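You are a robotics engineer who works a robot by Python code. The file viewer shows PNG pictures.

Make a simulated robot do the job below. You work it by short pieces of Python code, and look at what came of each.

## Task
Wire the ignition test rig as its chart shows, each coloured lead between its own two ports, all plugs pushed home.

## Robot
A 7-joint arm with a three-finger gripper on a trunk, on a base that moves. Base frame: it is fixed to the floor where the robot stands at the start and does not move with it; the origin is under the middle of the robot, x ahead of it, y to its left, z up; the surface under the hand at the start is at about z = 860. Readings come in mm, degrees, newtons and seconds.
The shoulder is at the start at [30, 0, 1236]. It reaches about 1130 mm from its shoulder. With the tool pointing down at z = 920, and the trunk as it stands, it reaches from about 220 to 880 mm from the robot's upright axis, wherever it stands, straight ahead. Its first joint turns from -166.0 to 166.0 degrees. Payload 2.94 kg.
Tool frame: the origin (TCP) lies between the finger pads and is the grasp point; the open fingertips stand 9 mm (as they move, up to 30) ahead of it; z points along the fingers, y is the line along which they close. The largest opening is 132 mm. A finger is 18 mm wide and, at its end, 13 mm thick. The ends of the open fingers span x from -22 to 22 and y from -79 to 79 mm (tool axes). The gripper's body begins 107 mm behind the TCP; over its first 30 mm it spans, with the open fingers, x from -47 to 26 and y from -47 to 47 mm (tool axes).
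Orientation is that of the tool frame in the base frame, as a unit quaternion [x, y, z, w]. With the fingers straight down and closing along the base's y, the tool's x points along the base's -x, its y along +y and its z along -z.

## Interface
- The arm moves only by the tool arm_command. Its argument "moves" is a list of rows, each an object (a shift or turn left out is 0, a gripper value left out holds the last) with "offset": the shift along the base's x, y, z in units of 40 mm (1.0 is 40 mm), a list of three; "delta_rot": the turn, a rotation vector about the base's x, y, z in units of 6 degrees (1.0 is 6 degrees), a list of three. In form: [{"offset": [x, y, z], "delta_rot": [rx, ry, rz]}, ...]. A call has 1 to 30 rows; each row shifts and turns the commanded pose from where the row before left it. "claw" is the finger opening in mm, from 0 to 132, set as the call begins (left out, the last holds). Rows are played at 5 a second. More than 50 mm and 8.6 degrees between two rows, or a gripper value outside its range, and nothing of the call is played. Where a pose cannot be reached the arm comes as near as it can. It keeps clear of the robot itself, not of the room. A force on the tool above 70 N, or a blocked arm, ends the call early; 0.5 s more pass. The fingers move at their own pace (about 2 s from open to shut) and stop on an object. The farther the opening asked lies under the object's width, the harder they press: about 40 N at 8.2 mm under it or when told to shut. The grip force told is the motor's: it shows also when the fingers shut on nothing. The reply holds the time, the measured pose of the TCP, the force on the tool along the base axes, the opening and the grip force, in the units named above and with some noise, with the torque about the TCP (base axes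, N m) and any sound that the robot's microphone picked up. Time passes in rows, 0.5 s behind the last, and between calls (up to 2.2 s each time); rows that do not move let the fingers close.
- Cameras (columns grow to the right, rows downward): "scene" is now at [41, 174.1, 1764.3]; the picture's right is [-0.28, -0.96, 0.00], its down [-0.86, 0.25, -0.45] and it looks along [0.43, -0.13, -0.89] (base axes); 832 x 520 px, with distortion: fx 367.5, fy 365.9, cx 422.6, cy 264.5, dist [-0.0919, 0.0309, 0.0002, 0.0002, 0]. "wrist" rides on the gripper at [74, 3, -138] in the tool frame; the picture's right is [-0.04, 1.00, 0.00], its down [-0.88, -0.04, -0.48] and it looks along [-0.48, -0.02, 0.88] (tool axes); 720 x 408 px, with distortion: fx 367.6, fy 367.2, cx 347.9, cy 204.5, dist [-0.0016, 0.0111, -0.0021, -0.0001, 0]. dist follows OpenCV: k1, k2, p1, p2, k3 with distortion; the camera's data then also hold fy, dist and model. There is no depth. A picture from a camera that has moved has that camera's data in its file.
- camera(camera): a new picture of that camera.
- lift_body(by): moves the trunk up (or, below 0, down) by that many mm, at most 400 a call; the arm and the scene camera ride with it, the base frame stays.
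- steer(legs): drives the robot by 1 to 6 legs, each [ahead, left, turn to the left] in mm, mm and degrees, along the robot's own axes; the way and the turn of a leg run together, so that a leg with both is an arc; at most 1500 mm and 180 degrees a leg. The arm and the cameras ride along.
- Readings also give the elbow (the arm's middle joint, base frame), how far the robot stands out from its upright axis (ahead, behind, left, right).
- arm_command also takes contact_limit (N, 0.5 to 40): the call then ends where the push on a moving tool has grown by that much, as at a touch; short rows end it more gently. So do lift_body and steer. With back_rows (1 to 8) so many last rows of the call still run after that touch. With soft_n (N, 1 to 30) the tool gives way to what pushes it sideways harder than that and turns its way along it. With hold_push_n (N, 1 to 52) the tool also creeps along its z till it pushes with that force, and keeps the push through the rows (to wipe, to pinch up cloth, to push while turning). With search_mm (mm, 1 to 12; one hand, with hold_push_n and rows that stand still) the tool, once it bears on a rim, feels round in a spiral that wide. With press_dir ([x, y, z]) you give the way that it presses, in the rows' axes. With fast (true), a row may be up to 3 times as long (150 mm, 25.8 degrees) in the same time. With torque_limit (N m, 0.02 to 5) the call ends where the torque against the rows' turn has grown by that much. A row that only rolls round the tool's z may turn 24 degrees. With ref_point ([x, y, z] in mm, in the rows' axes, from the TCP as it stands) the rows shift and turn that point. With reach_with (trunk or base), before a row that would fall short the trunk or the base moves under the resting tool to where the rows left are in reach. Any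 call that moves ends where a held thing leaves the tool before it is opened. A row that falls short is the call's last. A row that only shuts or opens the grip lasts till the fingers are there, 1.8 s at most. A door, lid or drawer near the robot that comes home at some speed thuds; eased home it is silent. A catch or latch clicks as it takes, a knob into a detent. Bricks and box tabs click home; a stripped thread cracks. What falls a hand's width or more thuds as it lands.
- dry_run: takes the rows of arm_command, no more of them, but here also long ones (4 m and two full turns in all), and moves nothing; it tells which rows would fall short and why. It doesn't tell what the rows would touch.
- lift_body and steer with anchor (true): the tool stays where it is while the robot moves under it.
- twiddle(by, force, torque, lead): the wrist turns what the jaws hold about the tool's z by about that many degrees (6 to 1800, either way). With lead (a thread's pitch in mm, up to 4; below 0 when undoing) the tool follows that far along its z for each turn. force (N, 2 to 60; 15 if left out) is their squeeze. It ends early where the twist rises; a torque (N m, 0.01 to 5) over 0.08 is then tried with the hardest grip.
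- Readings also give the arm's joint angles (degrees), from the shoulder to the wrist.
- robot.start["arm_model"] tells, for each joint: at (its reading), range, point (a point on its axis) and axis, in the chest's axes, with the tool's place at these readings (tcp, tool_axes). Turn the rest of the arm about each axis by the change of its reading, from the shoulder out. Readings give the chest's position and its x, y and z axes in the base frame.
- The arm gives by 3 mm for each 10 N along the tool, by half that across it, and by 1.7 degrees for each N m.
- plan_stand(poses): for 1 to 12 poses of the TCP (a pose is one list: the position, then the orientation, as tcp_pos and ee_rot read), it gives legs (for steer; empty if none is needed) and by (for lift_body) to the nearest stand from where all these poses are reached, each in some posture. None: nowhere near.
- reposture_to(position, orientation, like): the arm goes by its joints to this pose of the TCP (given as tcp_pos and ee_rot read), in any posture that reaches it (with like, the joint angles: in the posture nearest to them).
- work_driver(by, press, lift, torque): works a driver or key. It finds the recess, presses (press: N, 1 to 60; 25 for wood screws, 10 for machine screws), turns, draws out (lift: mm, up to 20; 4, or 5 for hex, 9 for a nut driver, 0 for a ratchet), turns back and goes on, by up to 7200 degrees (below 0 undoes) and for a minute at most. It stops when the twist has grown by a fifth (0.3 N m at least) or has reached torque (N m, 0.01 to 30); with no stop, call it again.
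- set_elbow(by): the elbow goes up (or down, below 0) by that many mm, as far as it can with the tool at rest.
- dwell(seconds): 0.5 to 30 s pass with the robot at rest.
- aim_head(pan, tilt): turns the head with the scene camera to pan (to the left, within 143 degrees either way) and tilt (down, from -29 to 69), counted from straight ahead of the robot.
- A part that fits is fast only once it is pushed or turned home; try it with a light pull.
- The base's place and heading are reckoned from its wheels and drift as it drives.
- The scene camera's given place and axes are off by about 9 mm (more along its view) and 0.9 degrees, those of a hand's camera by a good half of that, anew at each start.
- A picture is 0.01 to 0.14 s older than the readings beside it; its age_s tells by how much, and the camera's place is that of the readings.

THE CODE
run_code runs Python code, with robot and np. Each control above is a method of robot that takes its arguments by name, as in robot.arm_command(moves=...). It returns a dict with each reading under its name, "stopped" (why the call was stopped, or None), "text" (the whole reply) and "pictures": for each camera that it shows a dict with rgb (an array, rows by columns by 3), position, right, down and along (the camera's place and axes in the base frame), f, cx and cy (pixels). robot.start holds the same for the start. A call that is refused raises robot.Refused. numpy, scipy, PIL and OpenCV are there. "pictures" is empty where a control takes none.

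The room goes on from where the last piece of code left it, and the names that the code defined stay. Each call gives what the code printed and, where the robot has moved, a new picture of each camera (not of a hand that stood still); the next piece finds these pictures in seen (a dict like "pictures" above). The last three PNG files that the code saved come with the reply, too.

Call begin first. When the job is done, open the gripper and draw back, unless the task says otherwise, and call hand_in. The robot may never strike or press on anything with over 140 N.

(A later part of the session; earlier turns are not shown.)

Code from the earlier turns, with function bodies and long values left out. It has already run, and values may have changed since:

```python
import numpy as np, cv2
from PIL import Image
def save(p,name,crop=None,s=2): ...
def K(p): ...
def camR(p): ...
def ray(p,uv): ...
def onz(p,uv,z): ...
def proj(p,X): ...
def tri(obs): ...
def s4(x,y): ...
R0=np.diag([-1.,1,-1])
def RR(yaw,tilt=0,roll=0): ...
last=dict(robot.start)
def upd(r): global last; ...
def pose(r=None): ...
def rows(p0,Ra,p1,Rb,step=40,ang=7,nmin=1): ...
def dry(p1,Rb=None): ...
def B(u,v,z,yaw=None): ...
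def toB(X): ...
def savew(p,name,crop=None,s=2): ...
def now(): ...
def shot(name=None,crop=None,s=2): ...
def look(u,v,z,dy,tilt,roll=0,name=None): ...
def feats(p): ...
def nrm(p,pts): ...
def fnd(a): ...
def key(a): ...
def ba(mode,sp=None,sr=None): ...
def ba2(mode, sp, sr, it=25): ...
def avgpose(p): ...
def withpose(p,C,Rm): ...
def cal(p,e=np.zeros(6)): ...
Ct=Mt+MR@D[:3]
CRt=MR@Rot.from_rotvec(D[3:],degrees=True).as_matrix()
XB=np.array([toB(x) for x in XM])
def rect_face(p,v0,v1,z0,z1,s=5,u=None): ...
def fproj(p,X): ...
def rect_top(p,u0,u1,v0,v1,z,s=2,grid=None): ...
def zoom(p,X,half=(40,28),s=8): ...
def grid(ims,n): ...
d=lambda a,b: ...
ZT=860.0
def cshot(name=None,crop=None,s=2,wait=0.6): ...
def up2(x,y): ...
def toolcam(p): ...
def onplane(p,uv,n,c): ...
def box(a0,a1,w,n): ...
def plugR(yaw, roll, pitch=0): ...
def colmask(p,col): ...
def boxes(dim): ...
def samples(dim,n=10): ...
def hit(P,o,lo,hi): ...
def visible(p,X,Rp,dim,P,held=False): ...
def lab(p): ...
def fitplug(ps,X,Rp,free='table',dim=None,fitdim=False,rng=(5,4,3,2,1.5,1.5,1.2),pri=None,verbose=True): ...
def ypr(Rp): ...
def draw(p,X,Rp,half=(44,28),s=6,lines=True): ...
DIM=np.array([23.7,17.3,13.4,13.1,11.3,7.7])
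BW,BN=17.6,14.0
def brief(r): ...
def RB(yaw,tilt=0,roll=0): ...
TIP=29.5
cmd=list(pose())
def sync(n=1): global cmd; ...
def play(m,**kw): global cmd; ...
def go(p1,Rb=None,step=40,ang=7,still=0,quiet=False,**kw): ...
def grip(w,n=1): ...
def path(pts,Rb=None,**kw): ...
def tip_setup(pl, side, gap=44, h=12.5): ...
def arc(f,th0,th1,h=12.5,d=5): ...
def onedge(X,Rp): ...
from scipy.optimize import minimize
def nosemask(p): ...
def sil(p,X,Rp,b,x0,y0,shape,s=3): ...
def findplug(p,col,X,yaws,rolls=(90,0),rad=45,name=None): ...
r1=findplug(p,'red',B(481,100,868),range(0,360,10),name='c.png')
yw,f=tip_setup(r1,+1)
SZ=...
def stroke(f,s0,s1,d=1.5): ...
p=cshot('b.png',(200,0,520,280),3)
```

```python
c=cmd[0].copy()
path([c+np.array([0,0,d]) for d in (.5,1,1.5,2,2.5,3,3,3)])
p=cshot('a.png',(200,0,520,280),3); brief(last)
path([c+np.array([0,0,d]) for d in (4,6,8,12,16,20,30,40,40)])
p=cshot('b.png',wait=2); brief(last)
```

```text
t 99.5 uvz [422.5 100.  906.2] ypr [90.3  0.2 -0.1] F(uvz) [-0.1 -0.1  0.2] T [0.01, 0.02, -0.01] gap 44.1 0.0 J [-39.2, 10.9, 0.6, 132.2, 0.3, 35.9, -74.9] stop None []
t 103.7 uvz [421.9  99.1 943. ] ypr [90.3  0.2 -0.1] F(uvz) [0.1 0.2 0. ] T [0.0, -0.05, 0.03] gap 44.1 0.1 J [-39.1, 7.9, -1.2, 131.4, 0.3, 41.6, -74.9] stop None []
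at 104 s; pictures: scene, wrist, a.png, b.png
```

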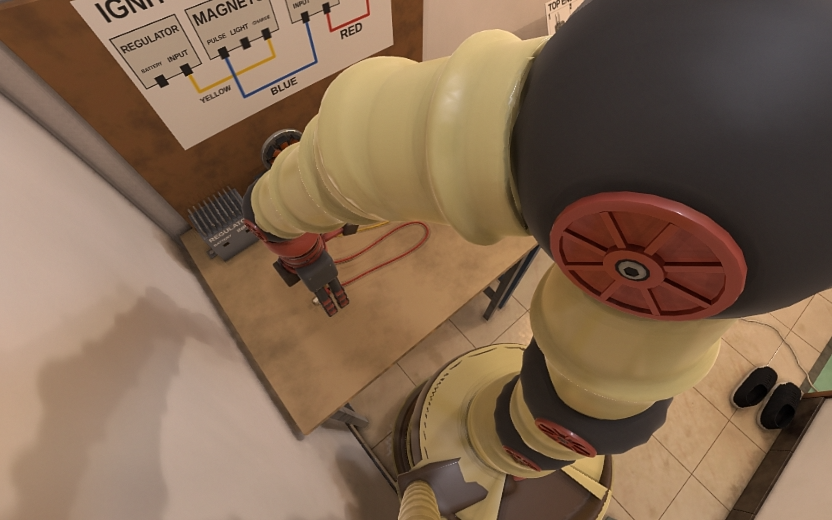

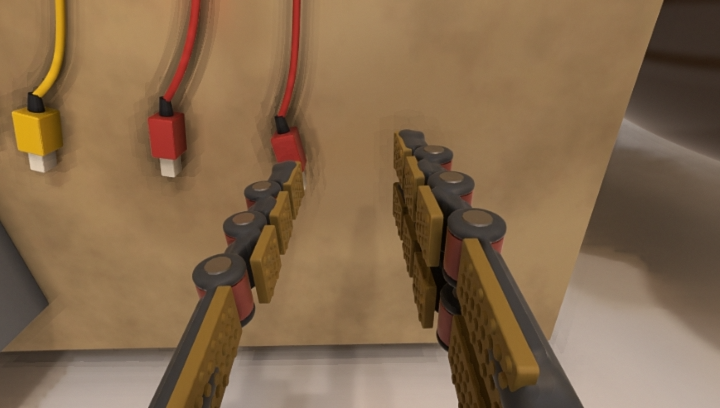

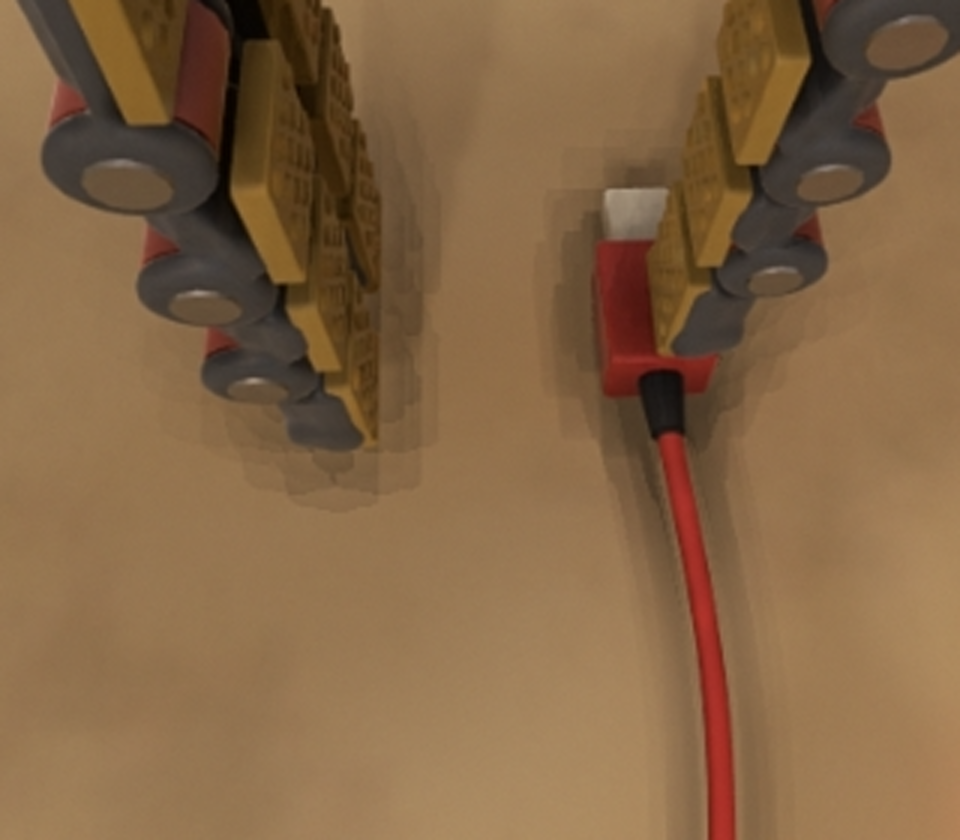

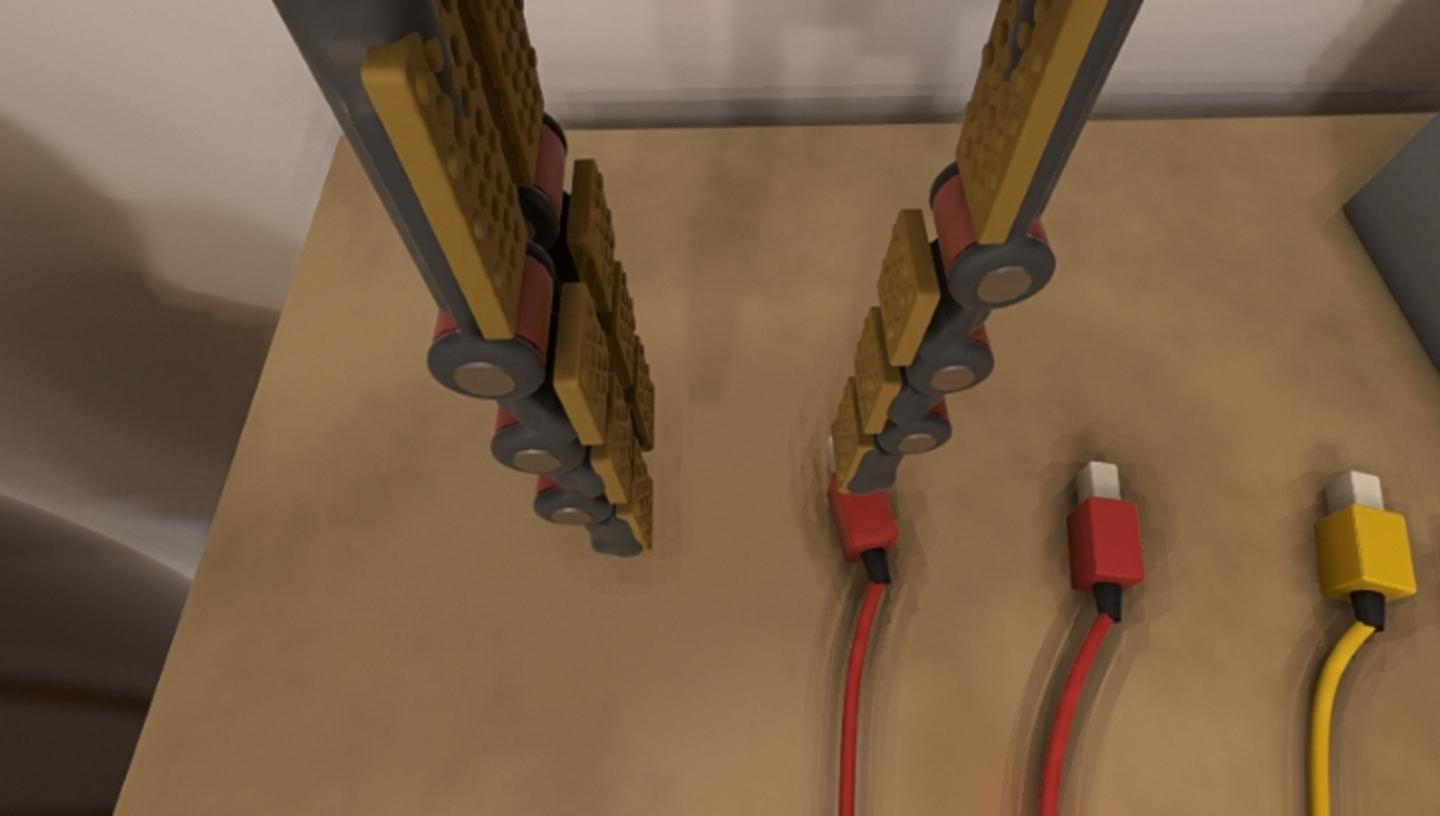

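```python
go(B(458,98,960),RB(90),still=1,quiet=True)
p=cshot()
r1=findplug(p,'red',B(458,100,868),range(0,360,10),name='c.png')
def tip_setup2(pl,side,gap=44,lean=12):
    # single finger always pushes; tool turned round for side -1; leaned so that the other fingers are higher
    X,Rp=pl; yw=ypr(Rp)[0]; a=B(np.cos(np.radians(yw)),np.sin(np.radians(yw)),0); l=np.cross([0,0,1.],a)*side
    c=X-a*12; c[2]=ZT
    ty=yw if side>0 else (yw-180 if yw>0 else yw+180)
    Rt=RB(ty,0,lean); e=Rt@np.array([0,-gap/2,TIP])
    return Rt,(lambda s,z: c+l*s+np.array([0,0,z])-e)
Rt,f=tip_setup2(r1,-1)
print(Rt[:,1], ypr(Rt@R0))
go(f(-12,70),RB(0),quiet=True)
go(f(-12,45),Rt,still=1)
go(f(-12,12),step=10,still=2)
p=cshot('a.png')
```

```text
[(-411, 90), (-326, 0)]
fit [455.74 114.04 868.6 ] ypr [99.65 -0.   90.  ] n 133 med 0.14 
[0.82 0.53 0.21] [-80.35  -0.    12.  ]
t 111.0 uvz [460.2 102.9 937.1] ypr [-80.5   0.1  12.1] F(uvz) [ 0.  -0.9  1. ] T [0.01, -0.02, 0.01] gap 44.1 0.1 J [-39.2, 4.1, 4.6, 131.4, -3.1, 27.8, 98.7] stop None []
t 112.2 uvz [461.9 101.  906.5] ypr [-80.2   0.1  12.1] F(uvz) [-0.  -0.  -0.6] T [0.01, 0.05, 0.02] gap 44.1 0.0 J [-39.0, 6.4, 6.9, 131.6, -3.5, 22.9, 98.8] stop None []
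at 113 s; pictures: scene, wrist, c.png, a.png
```

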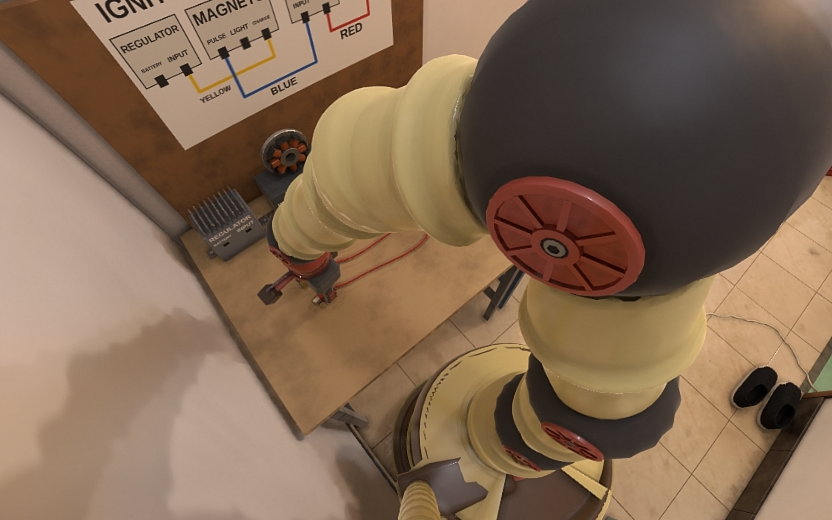

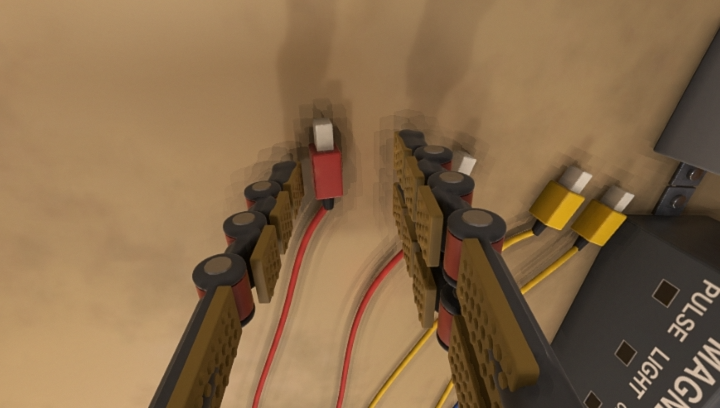

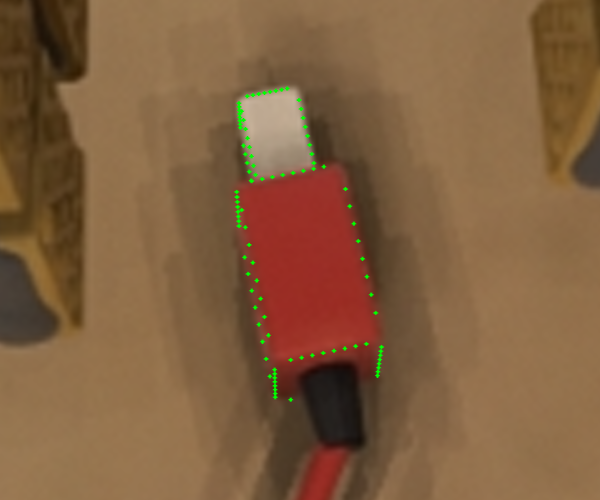

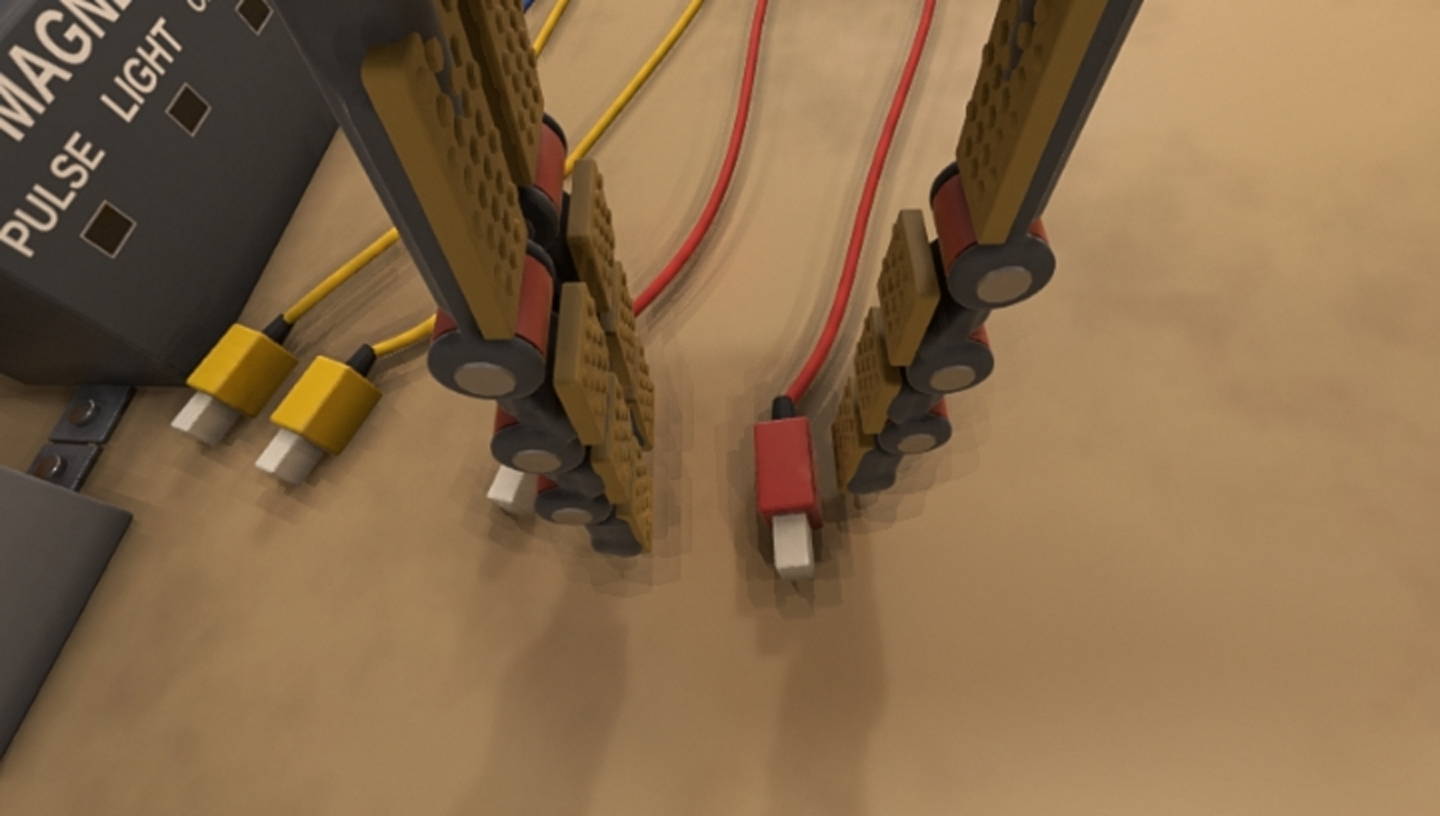

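```python
SZ=np.array([(-10,12),(-7,12),(-4,14.5),(0,17),(5,18.3),(10,18),(15,17),(20,16),(24,15.3),(28,15),(31,14.7),(36,14.5)])
path(stroke(f,-10,14))
p=cshot('a.png',(200,60,520,400),3); brief(last)
path(stroke(f,15,27))
p=cshot('b.png',(200,60,520,400),3); brief(last)
```

```text
t 117.2 uvz [485.5 105.4 911.2] ypr [-80.3   0.3  11.4] F(uvz) [-3.   0.1  5.1] T [-0.11, 0.15, -0.02] gap 44.1 0.7 J [-38.6, 9.1, 6.2, 127.5, -2.8, 25.6, 97.9] stop None []
t 119.9 uvz [497.3 108.6 912.3] ypr [-80.3   0.4  11.1] F(uvz) [-5.5 -1.3 10.7] T [-0.3, 0.37, -0.06] gap 44.5 2.5 J [-38.6, 10.6, 6.0, 125.4, -3.0, 26.8, 98.0] stop None []
at 120 s; pictures: scene, wrist, a.png, b.png
```

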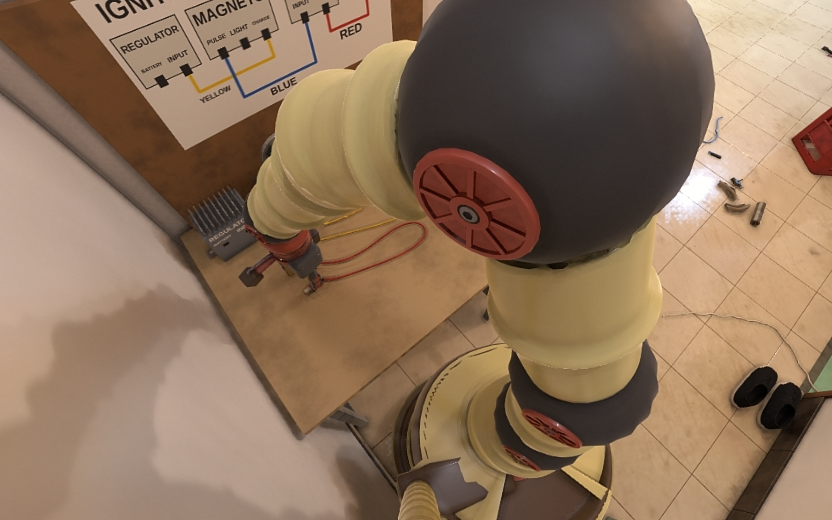

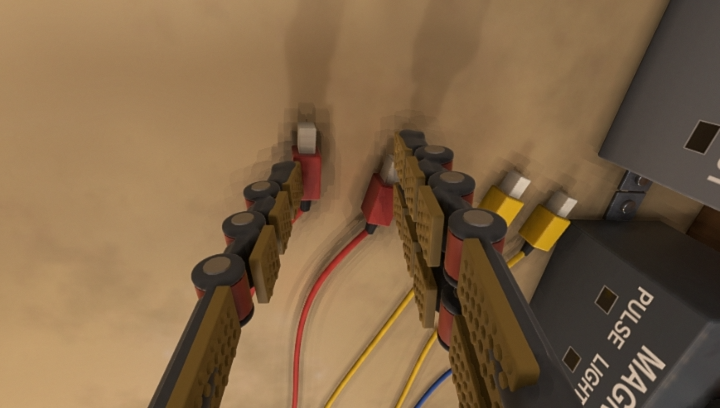

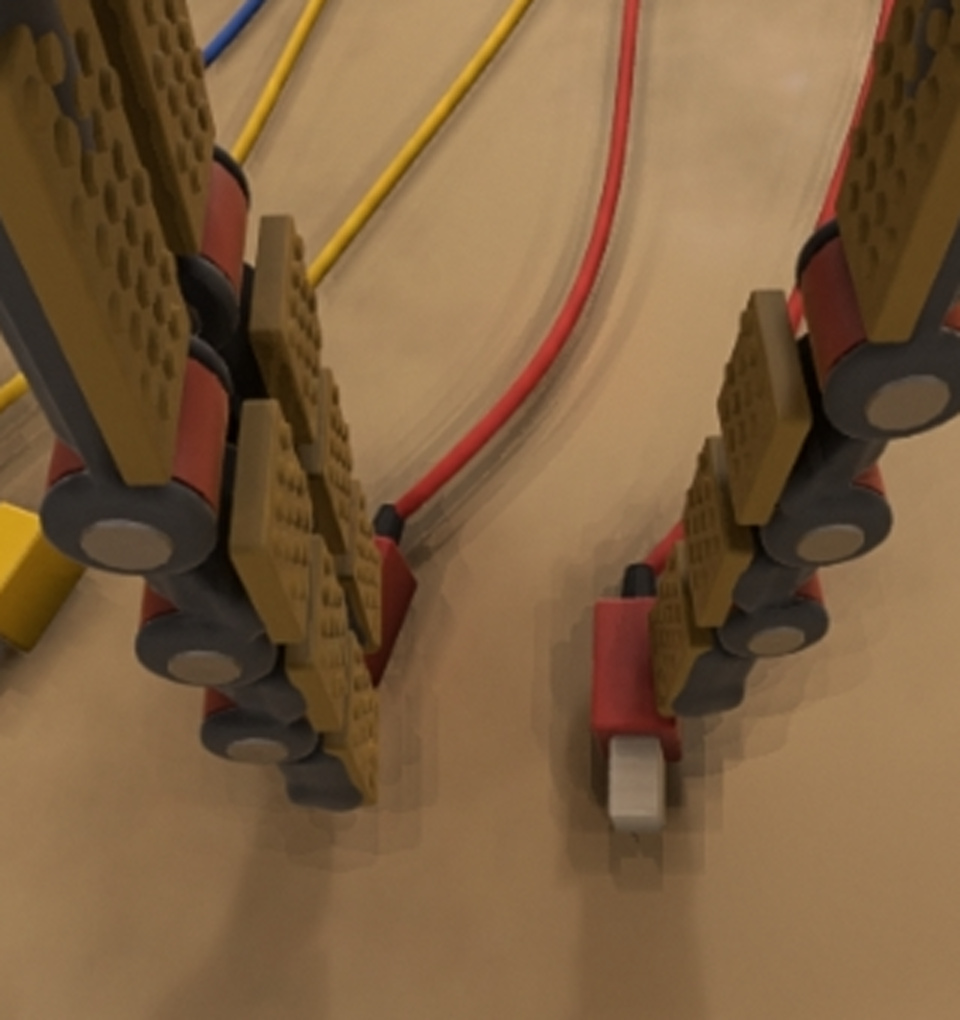

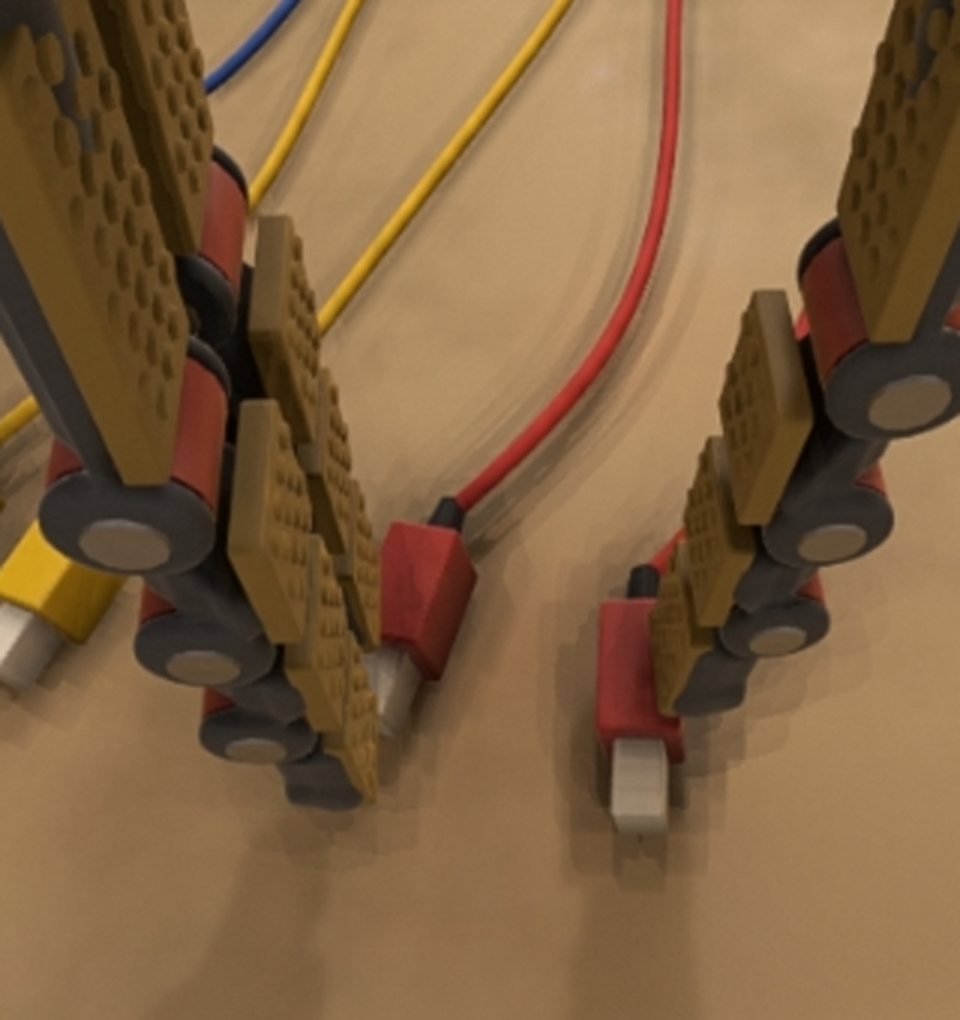

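```python
c=cmd[0].copy()
path([c+np.array([0,0,d]) for d in (2,4,8,16,30,50,50)])
go(B(490,100,960),RB(0),quiet=True)
grip(60,1)
go(B(490,100,960),RB(95),still=1)
p=cshot('a.png')
r1=findplug(p,'red',B(490,104,868),range(0,360,10))
s=(XB[:,2]>957)&(XB[:,0]<760)
print(XB[s][np.argsort(XB[s][:,1])].round(0))
```

```text
t 128.6 uvz [490.9  99.5 958.6] ypr [95.1 -0.1 -0.1] F(uvz) [-0.1  0.4  0. ] T [0.0, -0.02, -0.02] gap 60.2 0.0 J [-36.9, 9.8, 5.9, 117.0, -0.1, 47.0, -81.5] stop None []
[(-410, 90), (-331, 0)]
fit [486.43 117.79 868.6 ] ypr [91.06 -0.   90.  ] n 110 med 0.12 
[[ 658. -383.  960.]
 [ 680. -371.  964.]
 [ 682. -370.  964.]
 [ 682. -368.  979.]
 [ 680. -364.  961.]
 [ 686. -361.  979.]
 [ 681. -359.  964.]
 [ 679. -359.  963.]
 [ 688. -358.  964.]
 [ 682. -357.  963.]
 [ 700.  -41. 1004.]
 [ 698.  -37. 1005.]
 [ 655.  -35.  964.]
 [ 695.  -31.  972.]
 [ 700.  -30. 1006.]
 [ 696.  -11.  978.]
 [ 693.    8.  984.]
 [ 695.   13.  987.]]
at 129 s; pictures: scene, wrist, a.png
```

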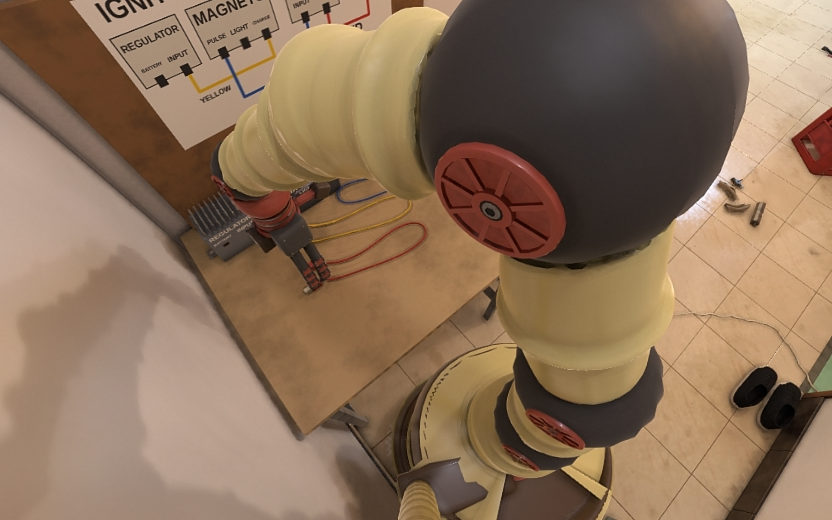

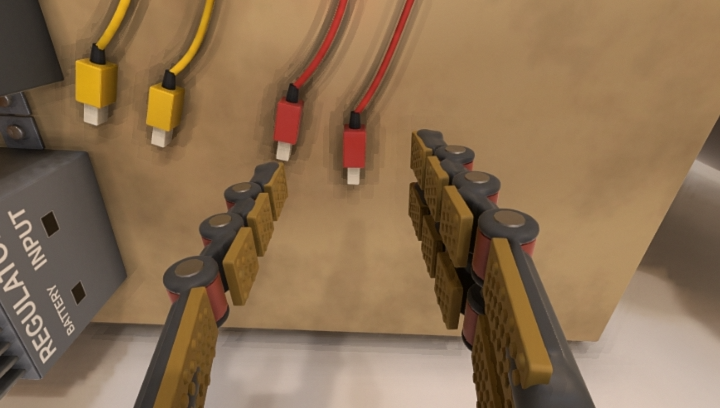

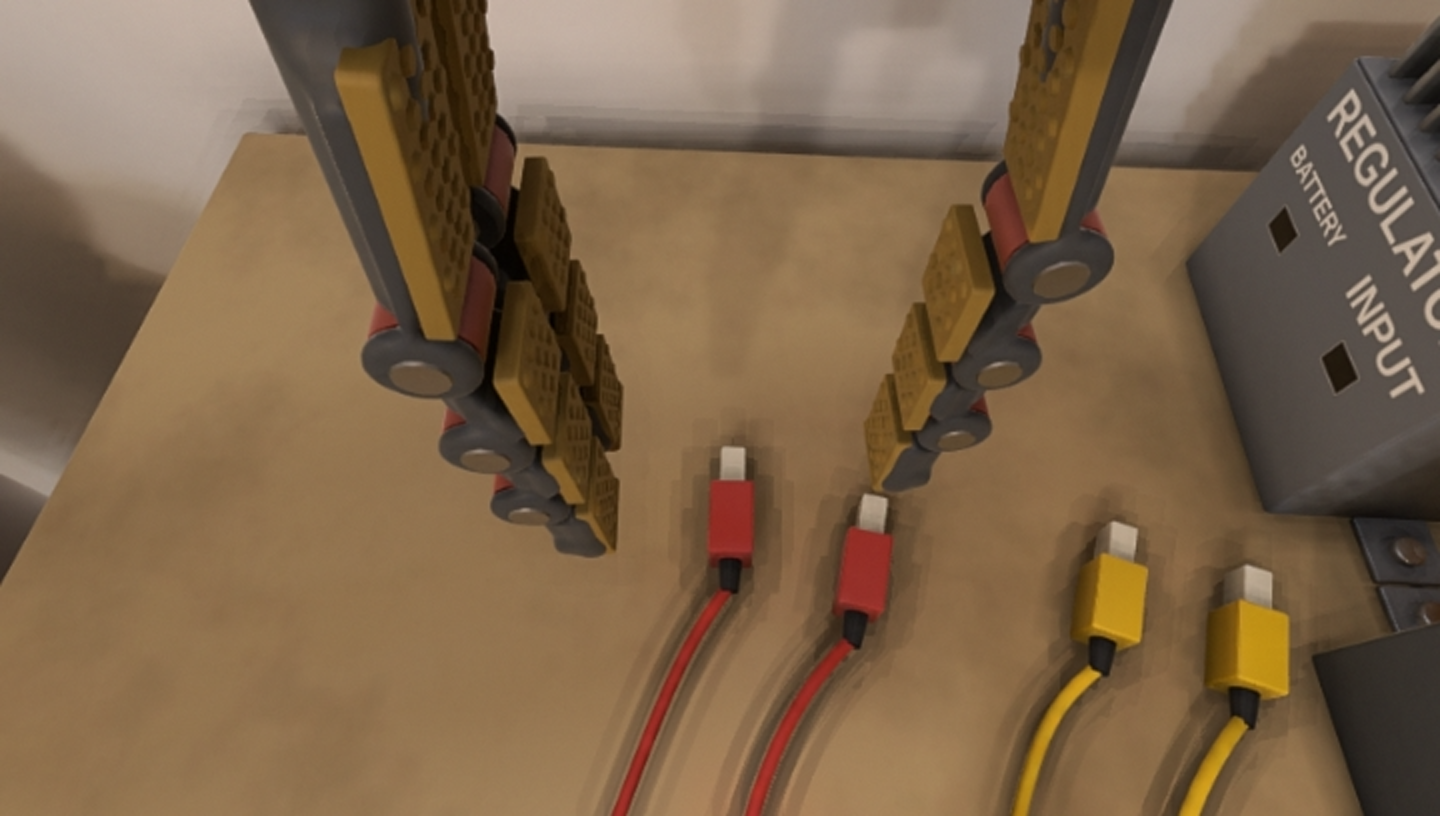

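```python
def axes(pl):
    yw=ypr(pl[1])[0]; a=B(np.cos(np.radians(yw)),np.sin(np.radians(yw)),0); return yw,a,np.cross([0,0,1.],a)
def intool(p,pl):
    # plug origin in the tool frame, by way of the camera
    return Ct+CRt@(camR(p).T@(pl[0]-p['position'])), CRt@camR(p).T@pl[1]
def hover_roll(pl,gap=21.5,back=23,over=3.5,h=24):
    yw,a,l=axes(pl); ty=gap/2+over-7
    t=pl[0]-a*back-l*ty; t[2]=ZT+h+TIP
    go(t+[0,0,25],RB(yw),quiet=True); go(t,step=10,still=2,quiet=True)
    for k in range(3):
        p=cshot(); pl=fitplug([p],*pl,rng=(3,2,1.5,1.2)); x,Rr=intool(p,pl)
        d=p['R']@np.array([x[0]+back,x[1]-ty,0]); d[2]=0
        print('in tool',x,'corr',toB(d))
        if np.linalg.norm(d)<0.5: break
        go(cmd[0]+d,still=2,quiet=True)
    return pl,p
grip(21.5,2); brief(last)
r1,p=hover_roll(r1)
Image.fromarray(draw(p,*r1,half=(90,70),s=5)).save('a.png')
```

```text
t 130.5 uvz [490.4 100.3 959.4] ypr [94.8 -0.  -0.2] F(uvz) [0.  0.  0.2] T [0.01, -0.01, 0.0] gap 21.6 0.0 J [-37.1, 9.8, 5.9, 116.9, -0.2, 47.1, -81.2] stop None []
fit [486.02 117.09 868.6 ] ypr [91.31 -0.   90.  ] n 87 med 0.14 
in tool [-22.79   7.02  44.81] corr [ 0.23 -0.21  0.  ]
at 134 s; pictures: scene, wrist, a.png
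```

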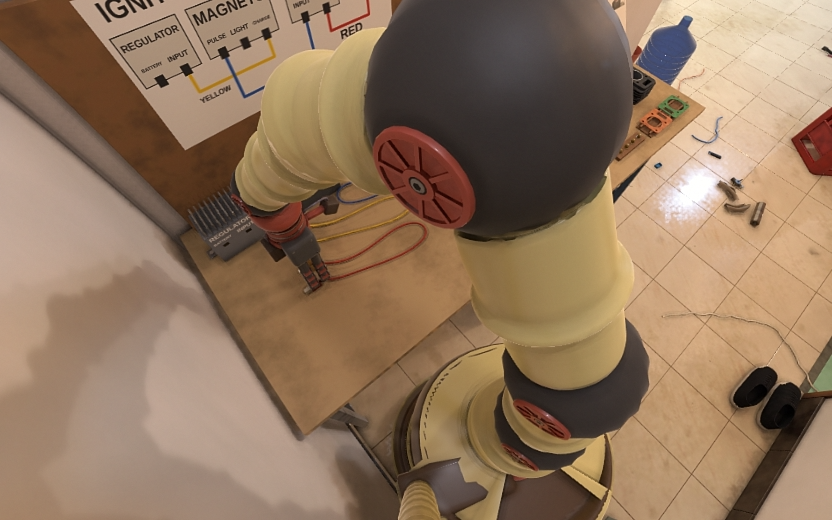

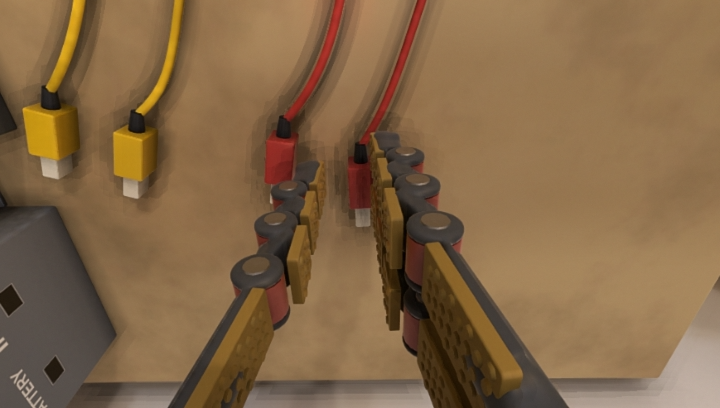

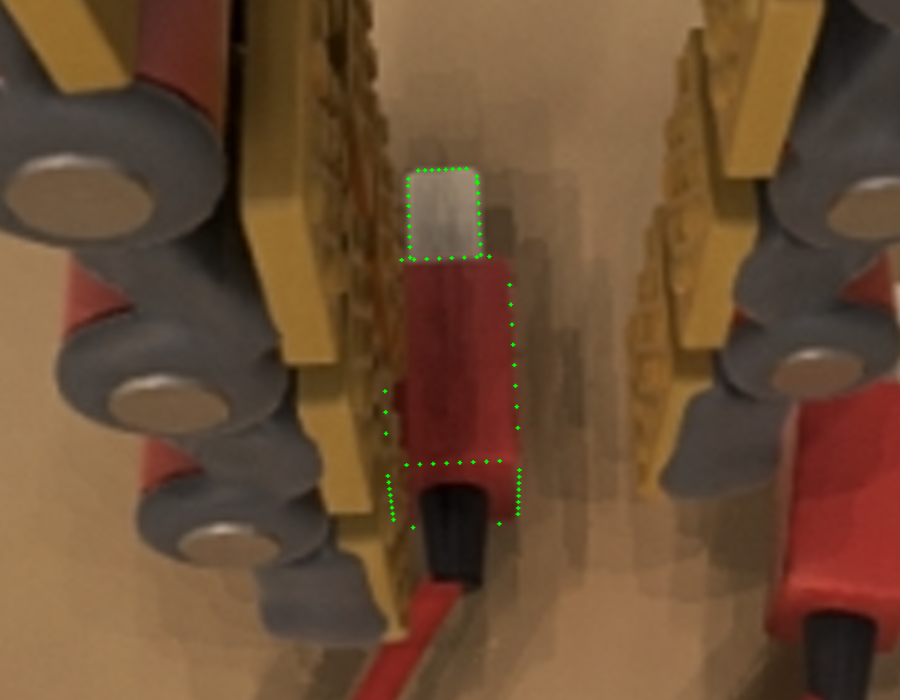

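```python
yw,a,l=axes(r1)
c0=cmd[0].copy(); c0[2]=ZT+TIP
def rp(th,over=3.5,dz=-0.9):
    t=np.radians(th); return c0+l*(over-over*np.cos(t)+BW*np.sin(t))+np.array([0,0,BW*np.cos(t)+over*np.sin(t)+dz])
path([c0+[0,0,z] for z in (22,20,19,18,17.3,16.7,16.7,16.7)]); brief(last)
path([rp(t) for t in range(5,31,5)]+[rp(30)]*2); brief(last)
p=cshot('a.png',(260,90,440,270),5)
path([rp(t) for t in range(35,56,5)]+[rp(55)]*2); brief(last)
p=cshot('b.png',(260,90,440,270),5)
```

```text
t 136.0 uvz [494.4  94.5 907. ] ypr [90.8  0.2  0.1] F(uvz) [-0.6  0.5  0.9] T [-0.01, 0.06, -0.02] gap 21.9 0.3 J [-36.1, 13.0, 9.1, 117.3, 0.3, 40.3, -78.6] stop None []
t 137.7 uvz [483.7  94.3 906. ] ypr [90.8  0.2 -0. ] F(uvz) [ 0.   0.  -0.1] T [-0.02, 0.0, 0.0] gap 21.9 0.1 J [-36.4, 11.9, 9.5, 118.7, 0.3, 39.5, -78.2] stop None []
t 139.8 uvz [478.9  94.2 901.6] ypr [90.8  0.2 -0. ] F(uvz) [ 0.7  0.4 -0.3] T [-0.03, -0.01, 0.0] gap 21.9 0.1 J [-36.6, 11.5, 9.9, 119.5, 0.3, 38.8, -78.1] stop None []
at 140 s; pictures: scene, wrist, a.png, b.png
```

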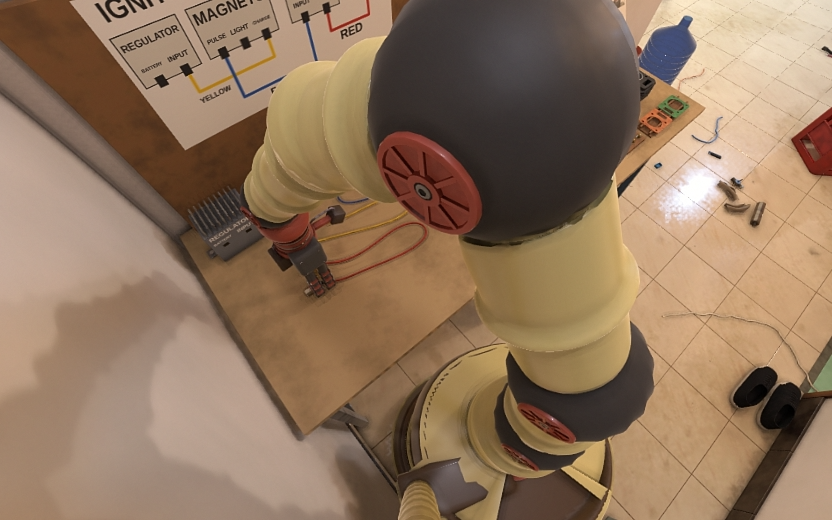

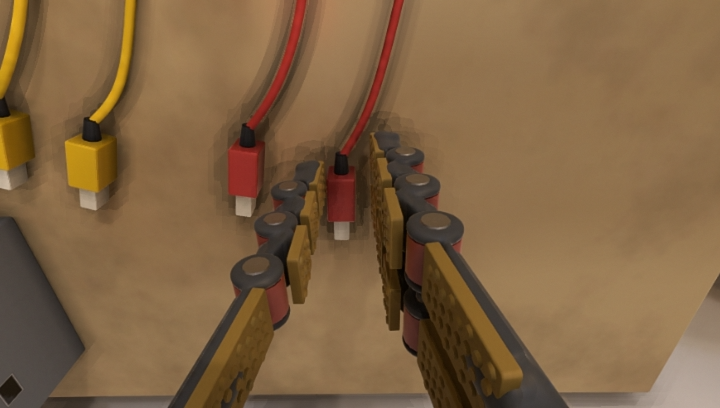

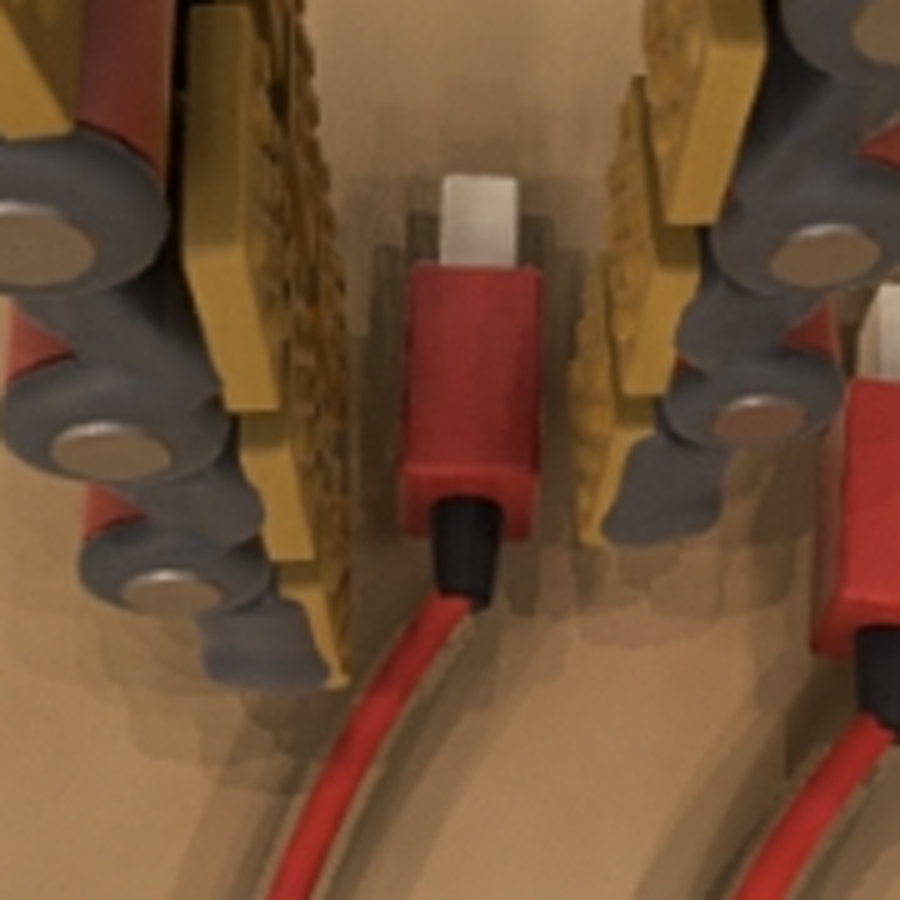

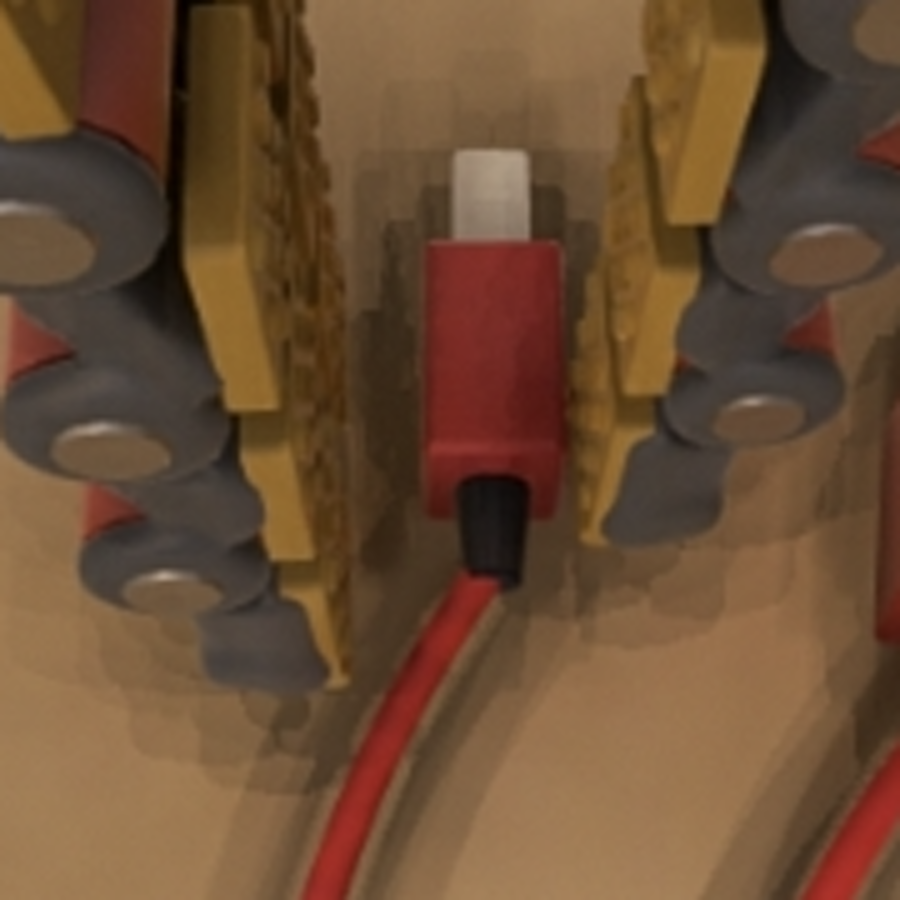

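```python
go(cmd[0]+[0,0,25],step=8,quiet=True)
p=cshot(); r1=findplug(p,'red',B(482,105,868),range(60,130,10),rolls=(90,))
OV=6.5
r1,p=hover_roll(r1,over=OV)
yw,a,l=axes(r1); c0=cmd[0].copy(); c0[2]=ZT+TIP
path([c0+[0,0,z] for z in (22,20,19,18.5,18.5,18.5)]); brief(last)
for z in (17.5,16.7,16,15.3):
    path([c0+[0,0,z]]*4); brief(last)
    if last['mean force'][2]>5: break
p=cshot('a.png',(260,90,440,270),5)
```

```text
[(-367, 90)]
fit [481.95 116.72 868.6 ] ypr [88.72  0.   90.  ] n 116 med 0.07 
fit [482.35 118.22 868.6 ] ypr [87.95  0.   90.  ] n 81 med 0.06 
in tool [-24.36   8.96  45.01] corr [1.31 1.34 0.  ]
fit [482.37 117.81 868.6 ] ypr [87.92  0.   90.  ] n 89 med 0.09 
in tool [-22.72  10.78  44.24] corr [-0.53 -0.27  0.  ]
fit [482.34 117.82 868.6 ] ypr [87.88 -0.   90.  ] n 90 med 0.12 
in tool [-22.71  10.76  44.24] corr [-0.51 -0.28  0.  ]
t 149.3 uvz [492.5  94.5 909. ] ypr [88.9  0.3  0. ] F(uvz) [-0.3 -0.1 -0. ] T [-0.01, 0.0, -0.03] gap 21.9 0.0 J [-36.2, 12.3, 9.7, 117.2, 0.2, 40.5, -76.4] stop None []
t 150.2 uvz [491.5  94.  907.3] ypr [88.9  0.3  0. ] F(uvz) [-0.2  0.1  0.2] T [-0.01, 0.01, 0.02] gap 21.9 0.0 J [-36.2, 12.4, 9.8, 117.3, 0.3, 40.3, -76.4] stop None []
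t 151.1 uvz [491.4  94.1 907.2] ypr [88.9  0.3  0. ] F(uvz) [ 0.2 -0.7  1.7] T [-0.01, 0.0, -0.04] gap 21.6 0.0 J [-36.2, 12.4, 9.8, 117.3, 0.2, 40.3, -76.4] stop None []
t 152.0 uvz [491.3  94.1 907. ] ypr [88.9  0.2  0.1] F(uvz) [ 0.1 -1.4  4.1] T [-0.03, 0.05, 0.02] gap 21.6 0.0 J [-36.3, 12.5, 9.8, 117.2, 0.2, 40.3, -76.4] stop None []
t 152.9 uvz [491.5  94.1 907. ] ypr [88.9  0.3  0.2] F(uvz) [-1.4 -0.1  5. ] T [0.03, 0.14, 0.03] gap 21.9 0.3 J [-36.1, 12.6, 9.8, 117.1, 0.4, 40.5, -76.6] stop None []
at 154 s; pictures: scene, wrist, a.png
```

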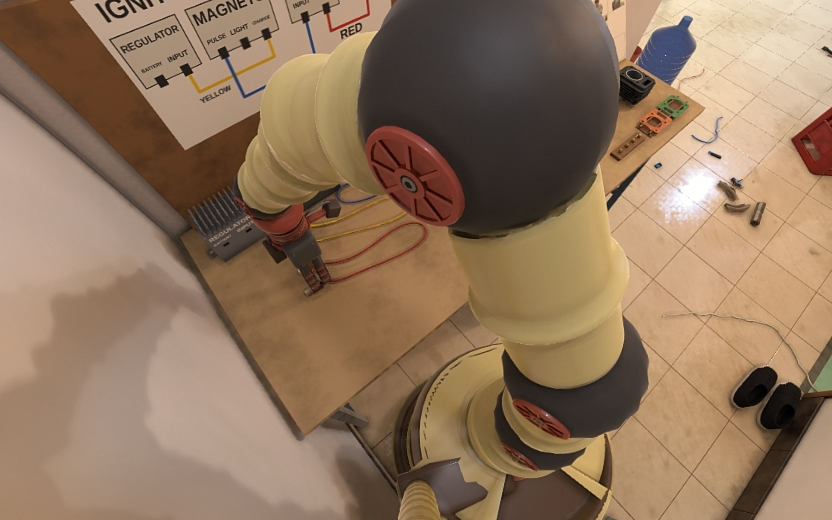

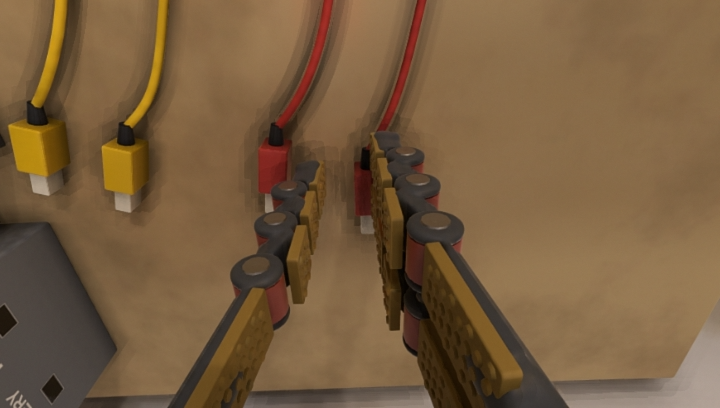

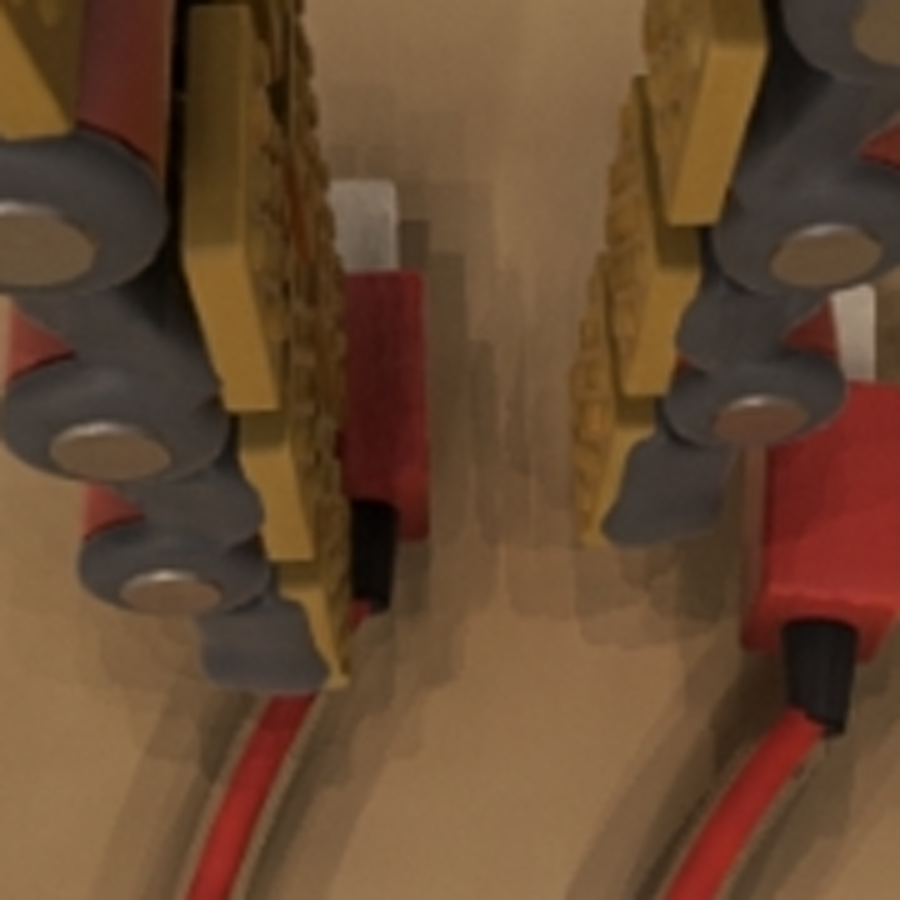

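```python
ims=[]
def small(p,s=3): 
    im=p['rgb'][100:260,280:430][::-1,::-1]; return cv2.resize(np.ascontiguousarray(im),None,fx=s,fy=s,interpolation=cv2.INTER_CUBIC)
t0=0
for t1 in (10,20,30,40):
    path([rp(t,5,-2.2) for t in np.linspace(t0,t1,4)[1:]]+[rp(t1,5,-2.2)]*3); t0=t1; brief(last)
    ims.append(small(cshot(wait=0)))
Image.fromarray(grid(ims,2)).save('a.png')
```

```text
t 154.8 uvz [489.2  94.4 906.4] ypr [88.9  0.2  0.1] F(uvz) [ 0.2 -1.4  3.8] T [-0.05, 0.03, -0.01] gap 21.6 0.1 J [-36.3, 12.3, 9.9, 117.4, 0.2, 40.2, -76.3] stop None []
t 156.1 uvz [485.1  94.9 906.2] ypr [88.9  0.4  0.2] F(uvz) [-0.4  0.5  2.9] T [0.05, 0.09, 0.04] gap 21.6 0.1 J [-36.3, 11.7, 10.0, 118.1, 0.5, 39.9, -76.4] stop None []
t 157.6 uvz [480.9  93.9 906.7] ypr [88.9  0.3  0.2] F(uvz) [-0.8  0.4  3.9] T [0.04, 0.09, -0.02] gap 22.1 0.1 J [-36.4, 11.4, 10.2, 118.6, 0.5, 39.8, -76.4] stop None []
t 158.9 uvz [477.3  94.  903.8] ypr [88.9  0.3  0.2] F(uvz) [-1.3  0.6  3.5] T [0.02, 0.1, 0.02] gap 22.1 0.3 J [-36.5, 11.2, 10.3, 118.9, 0.5, 39.5, -76.3] stop None []
at 159 s; pictures: scene, wrist, a.png
```

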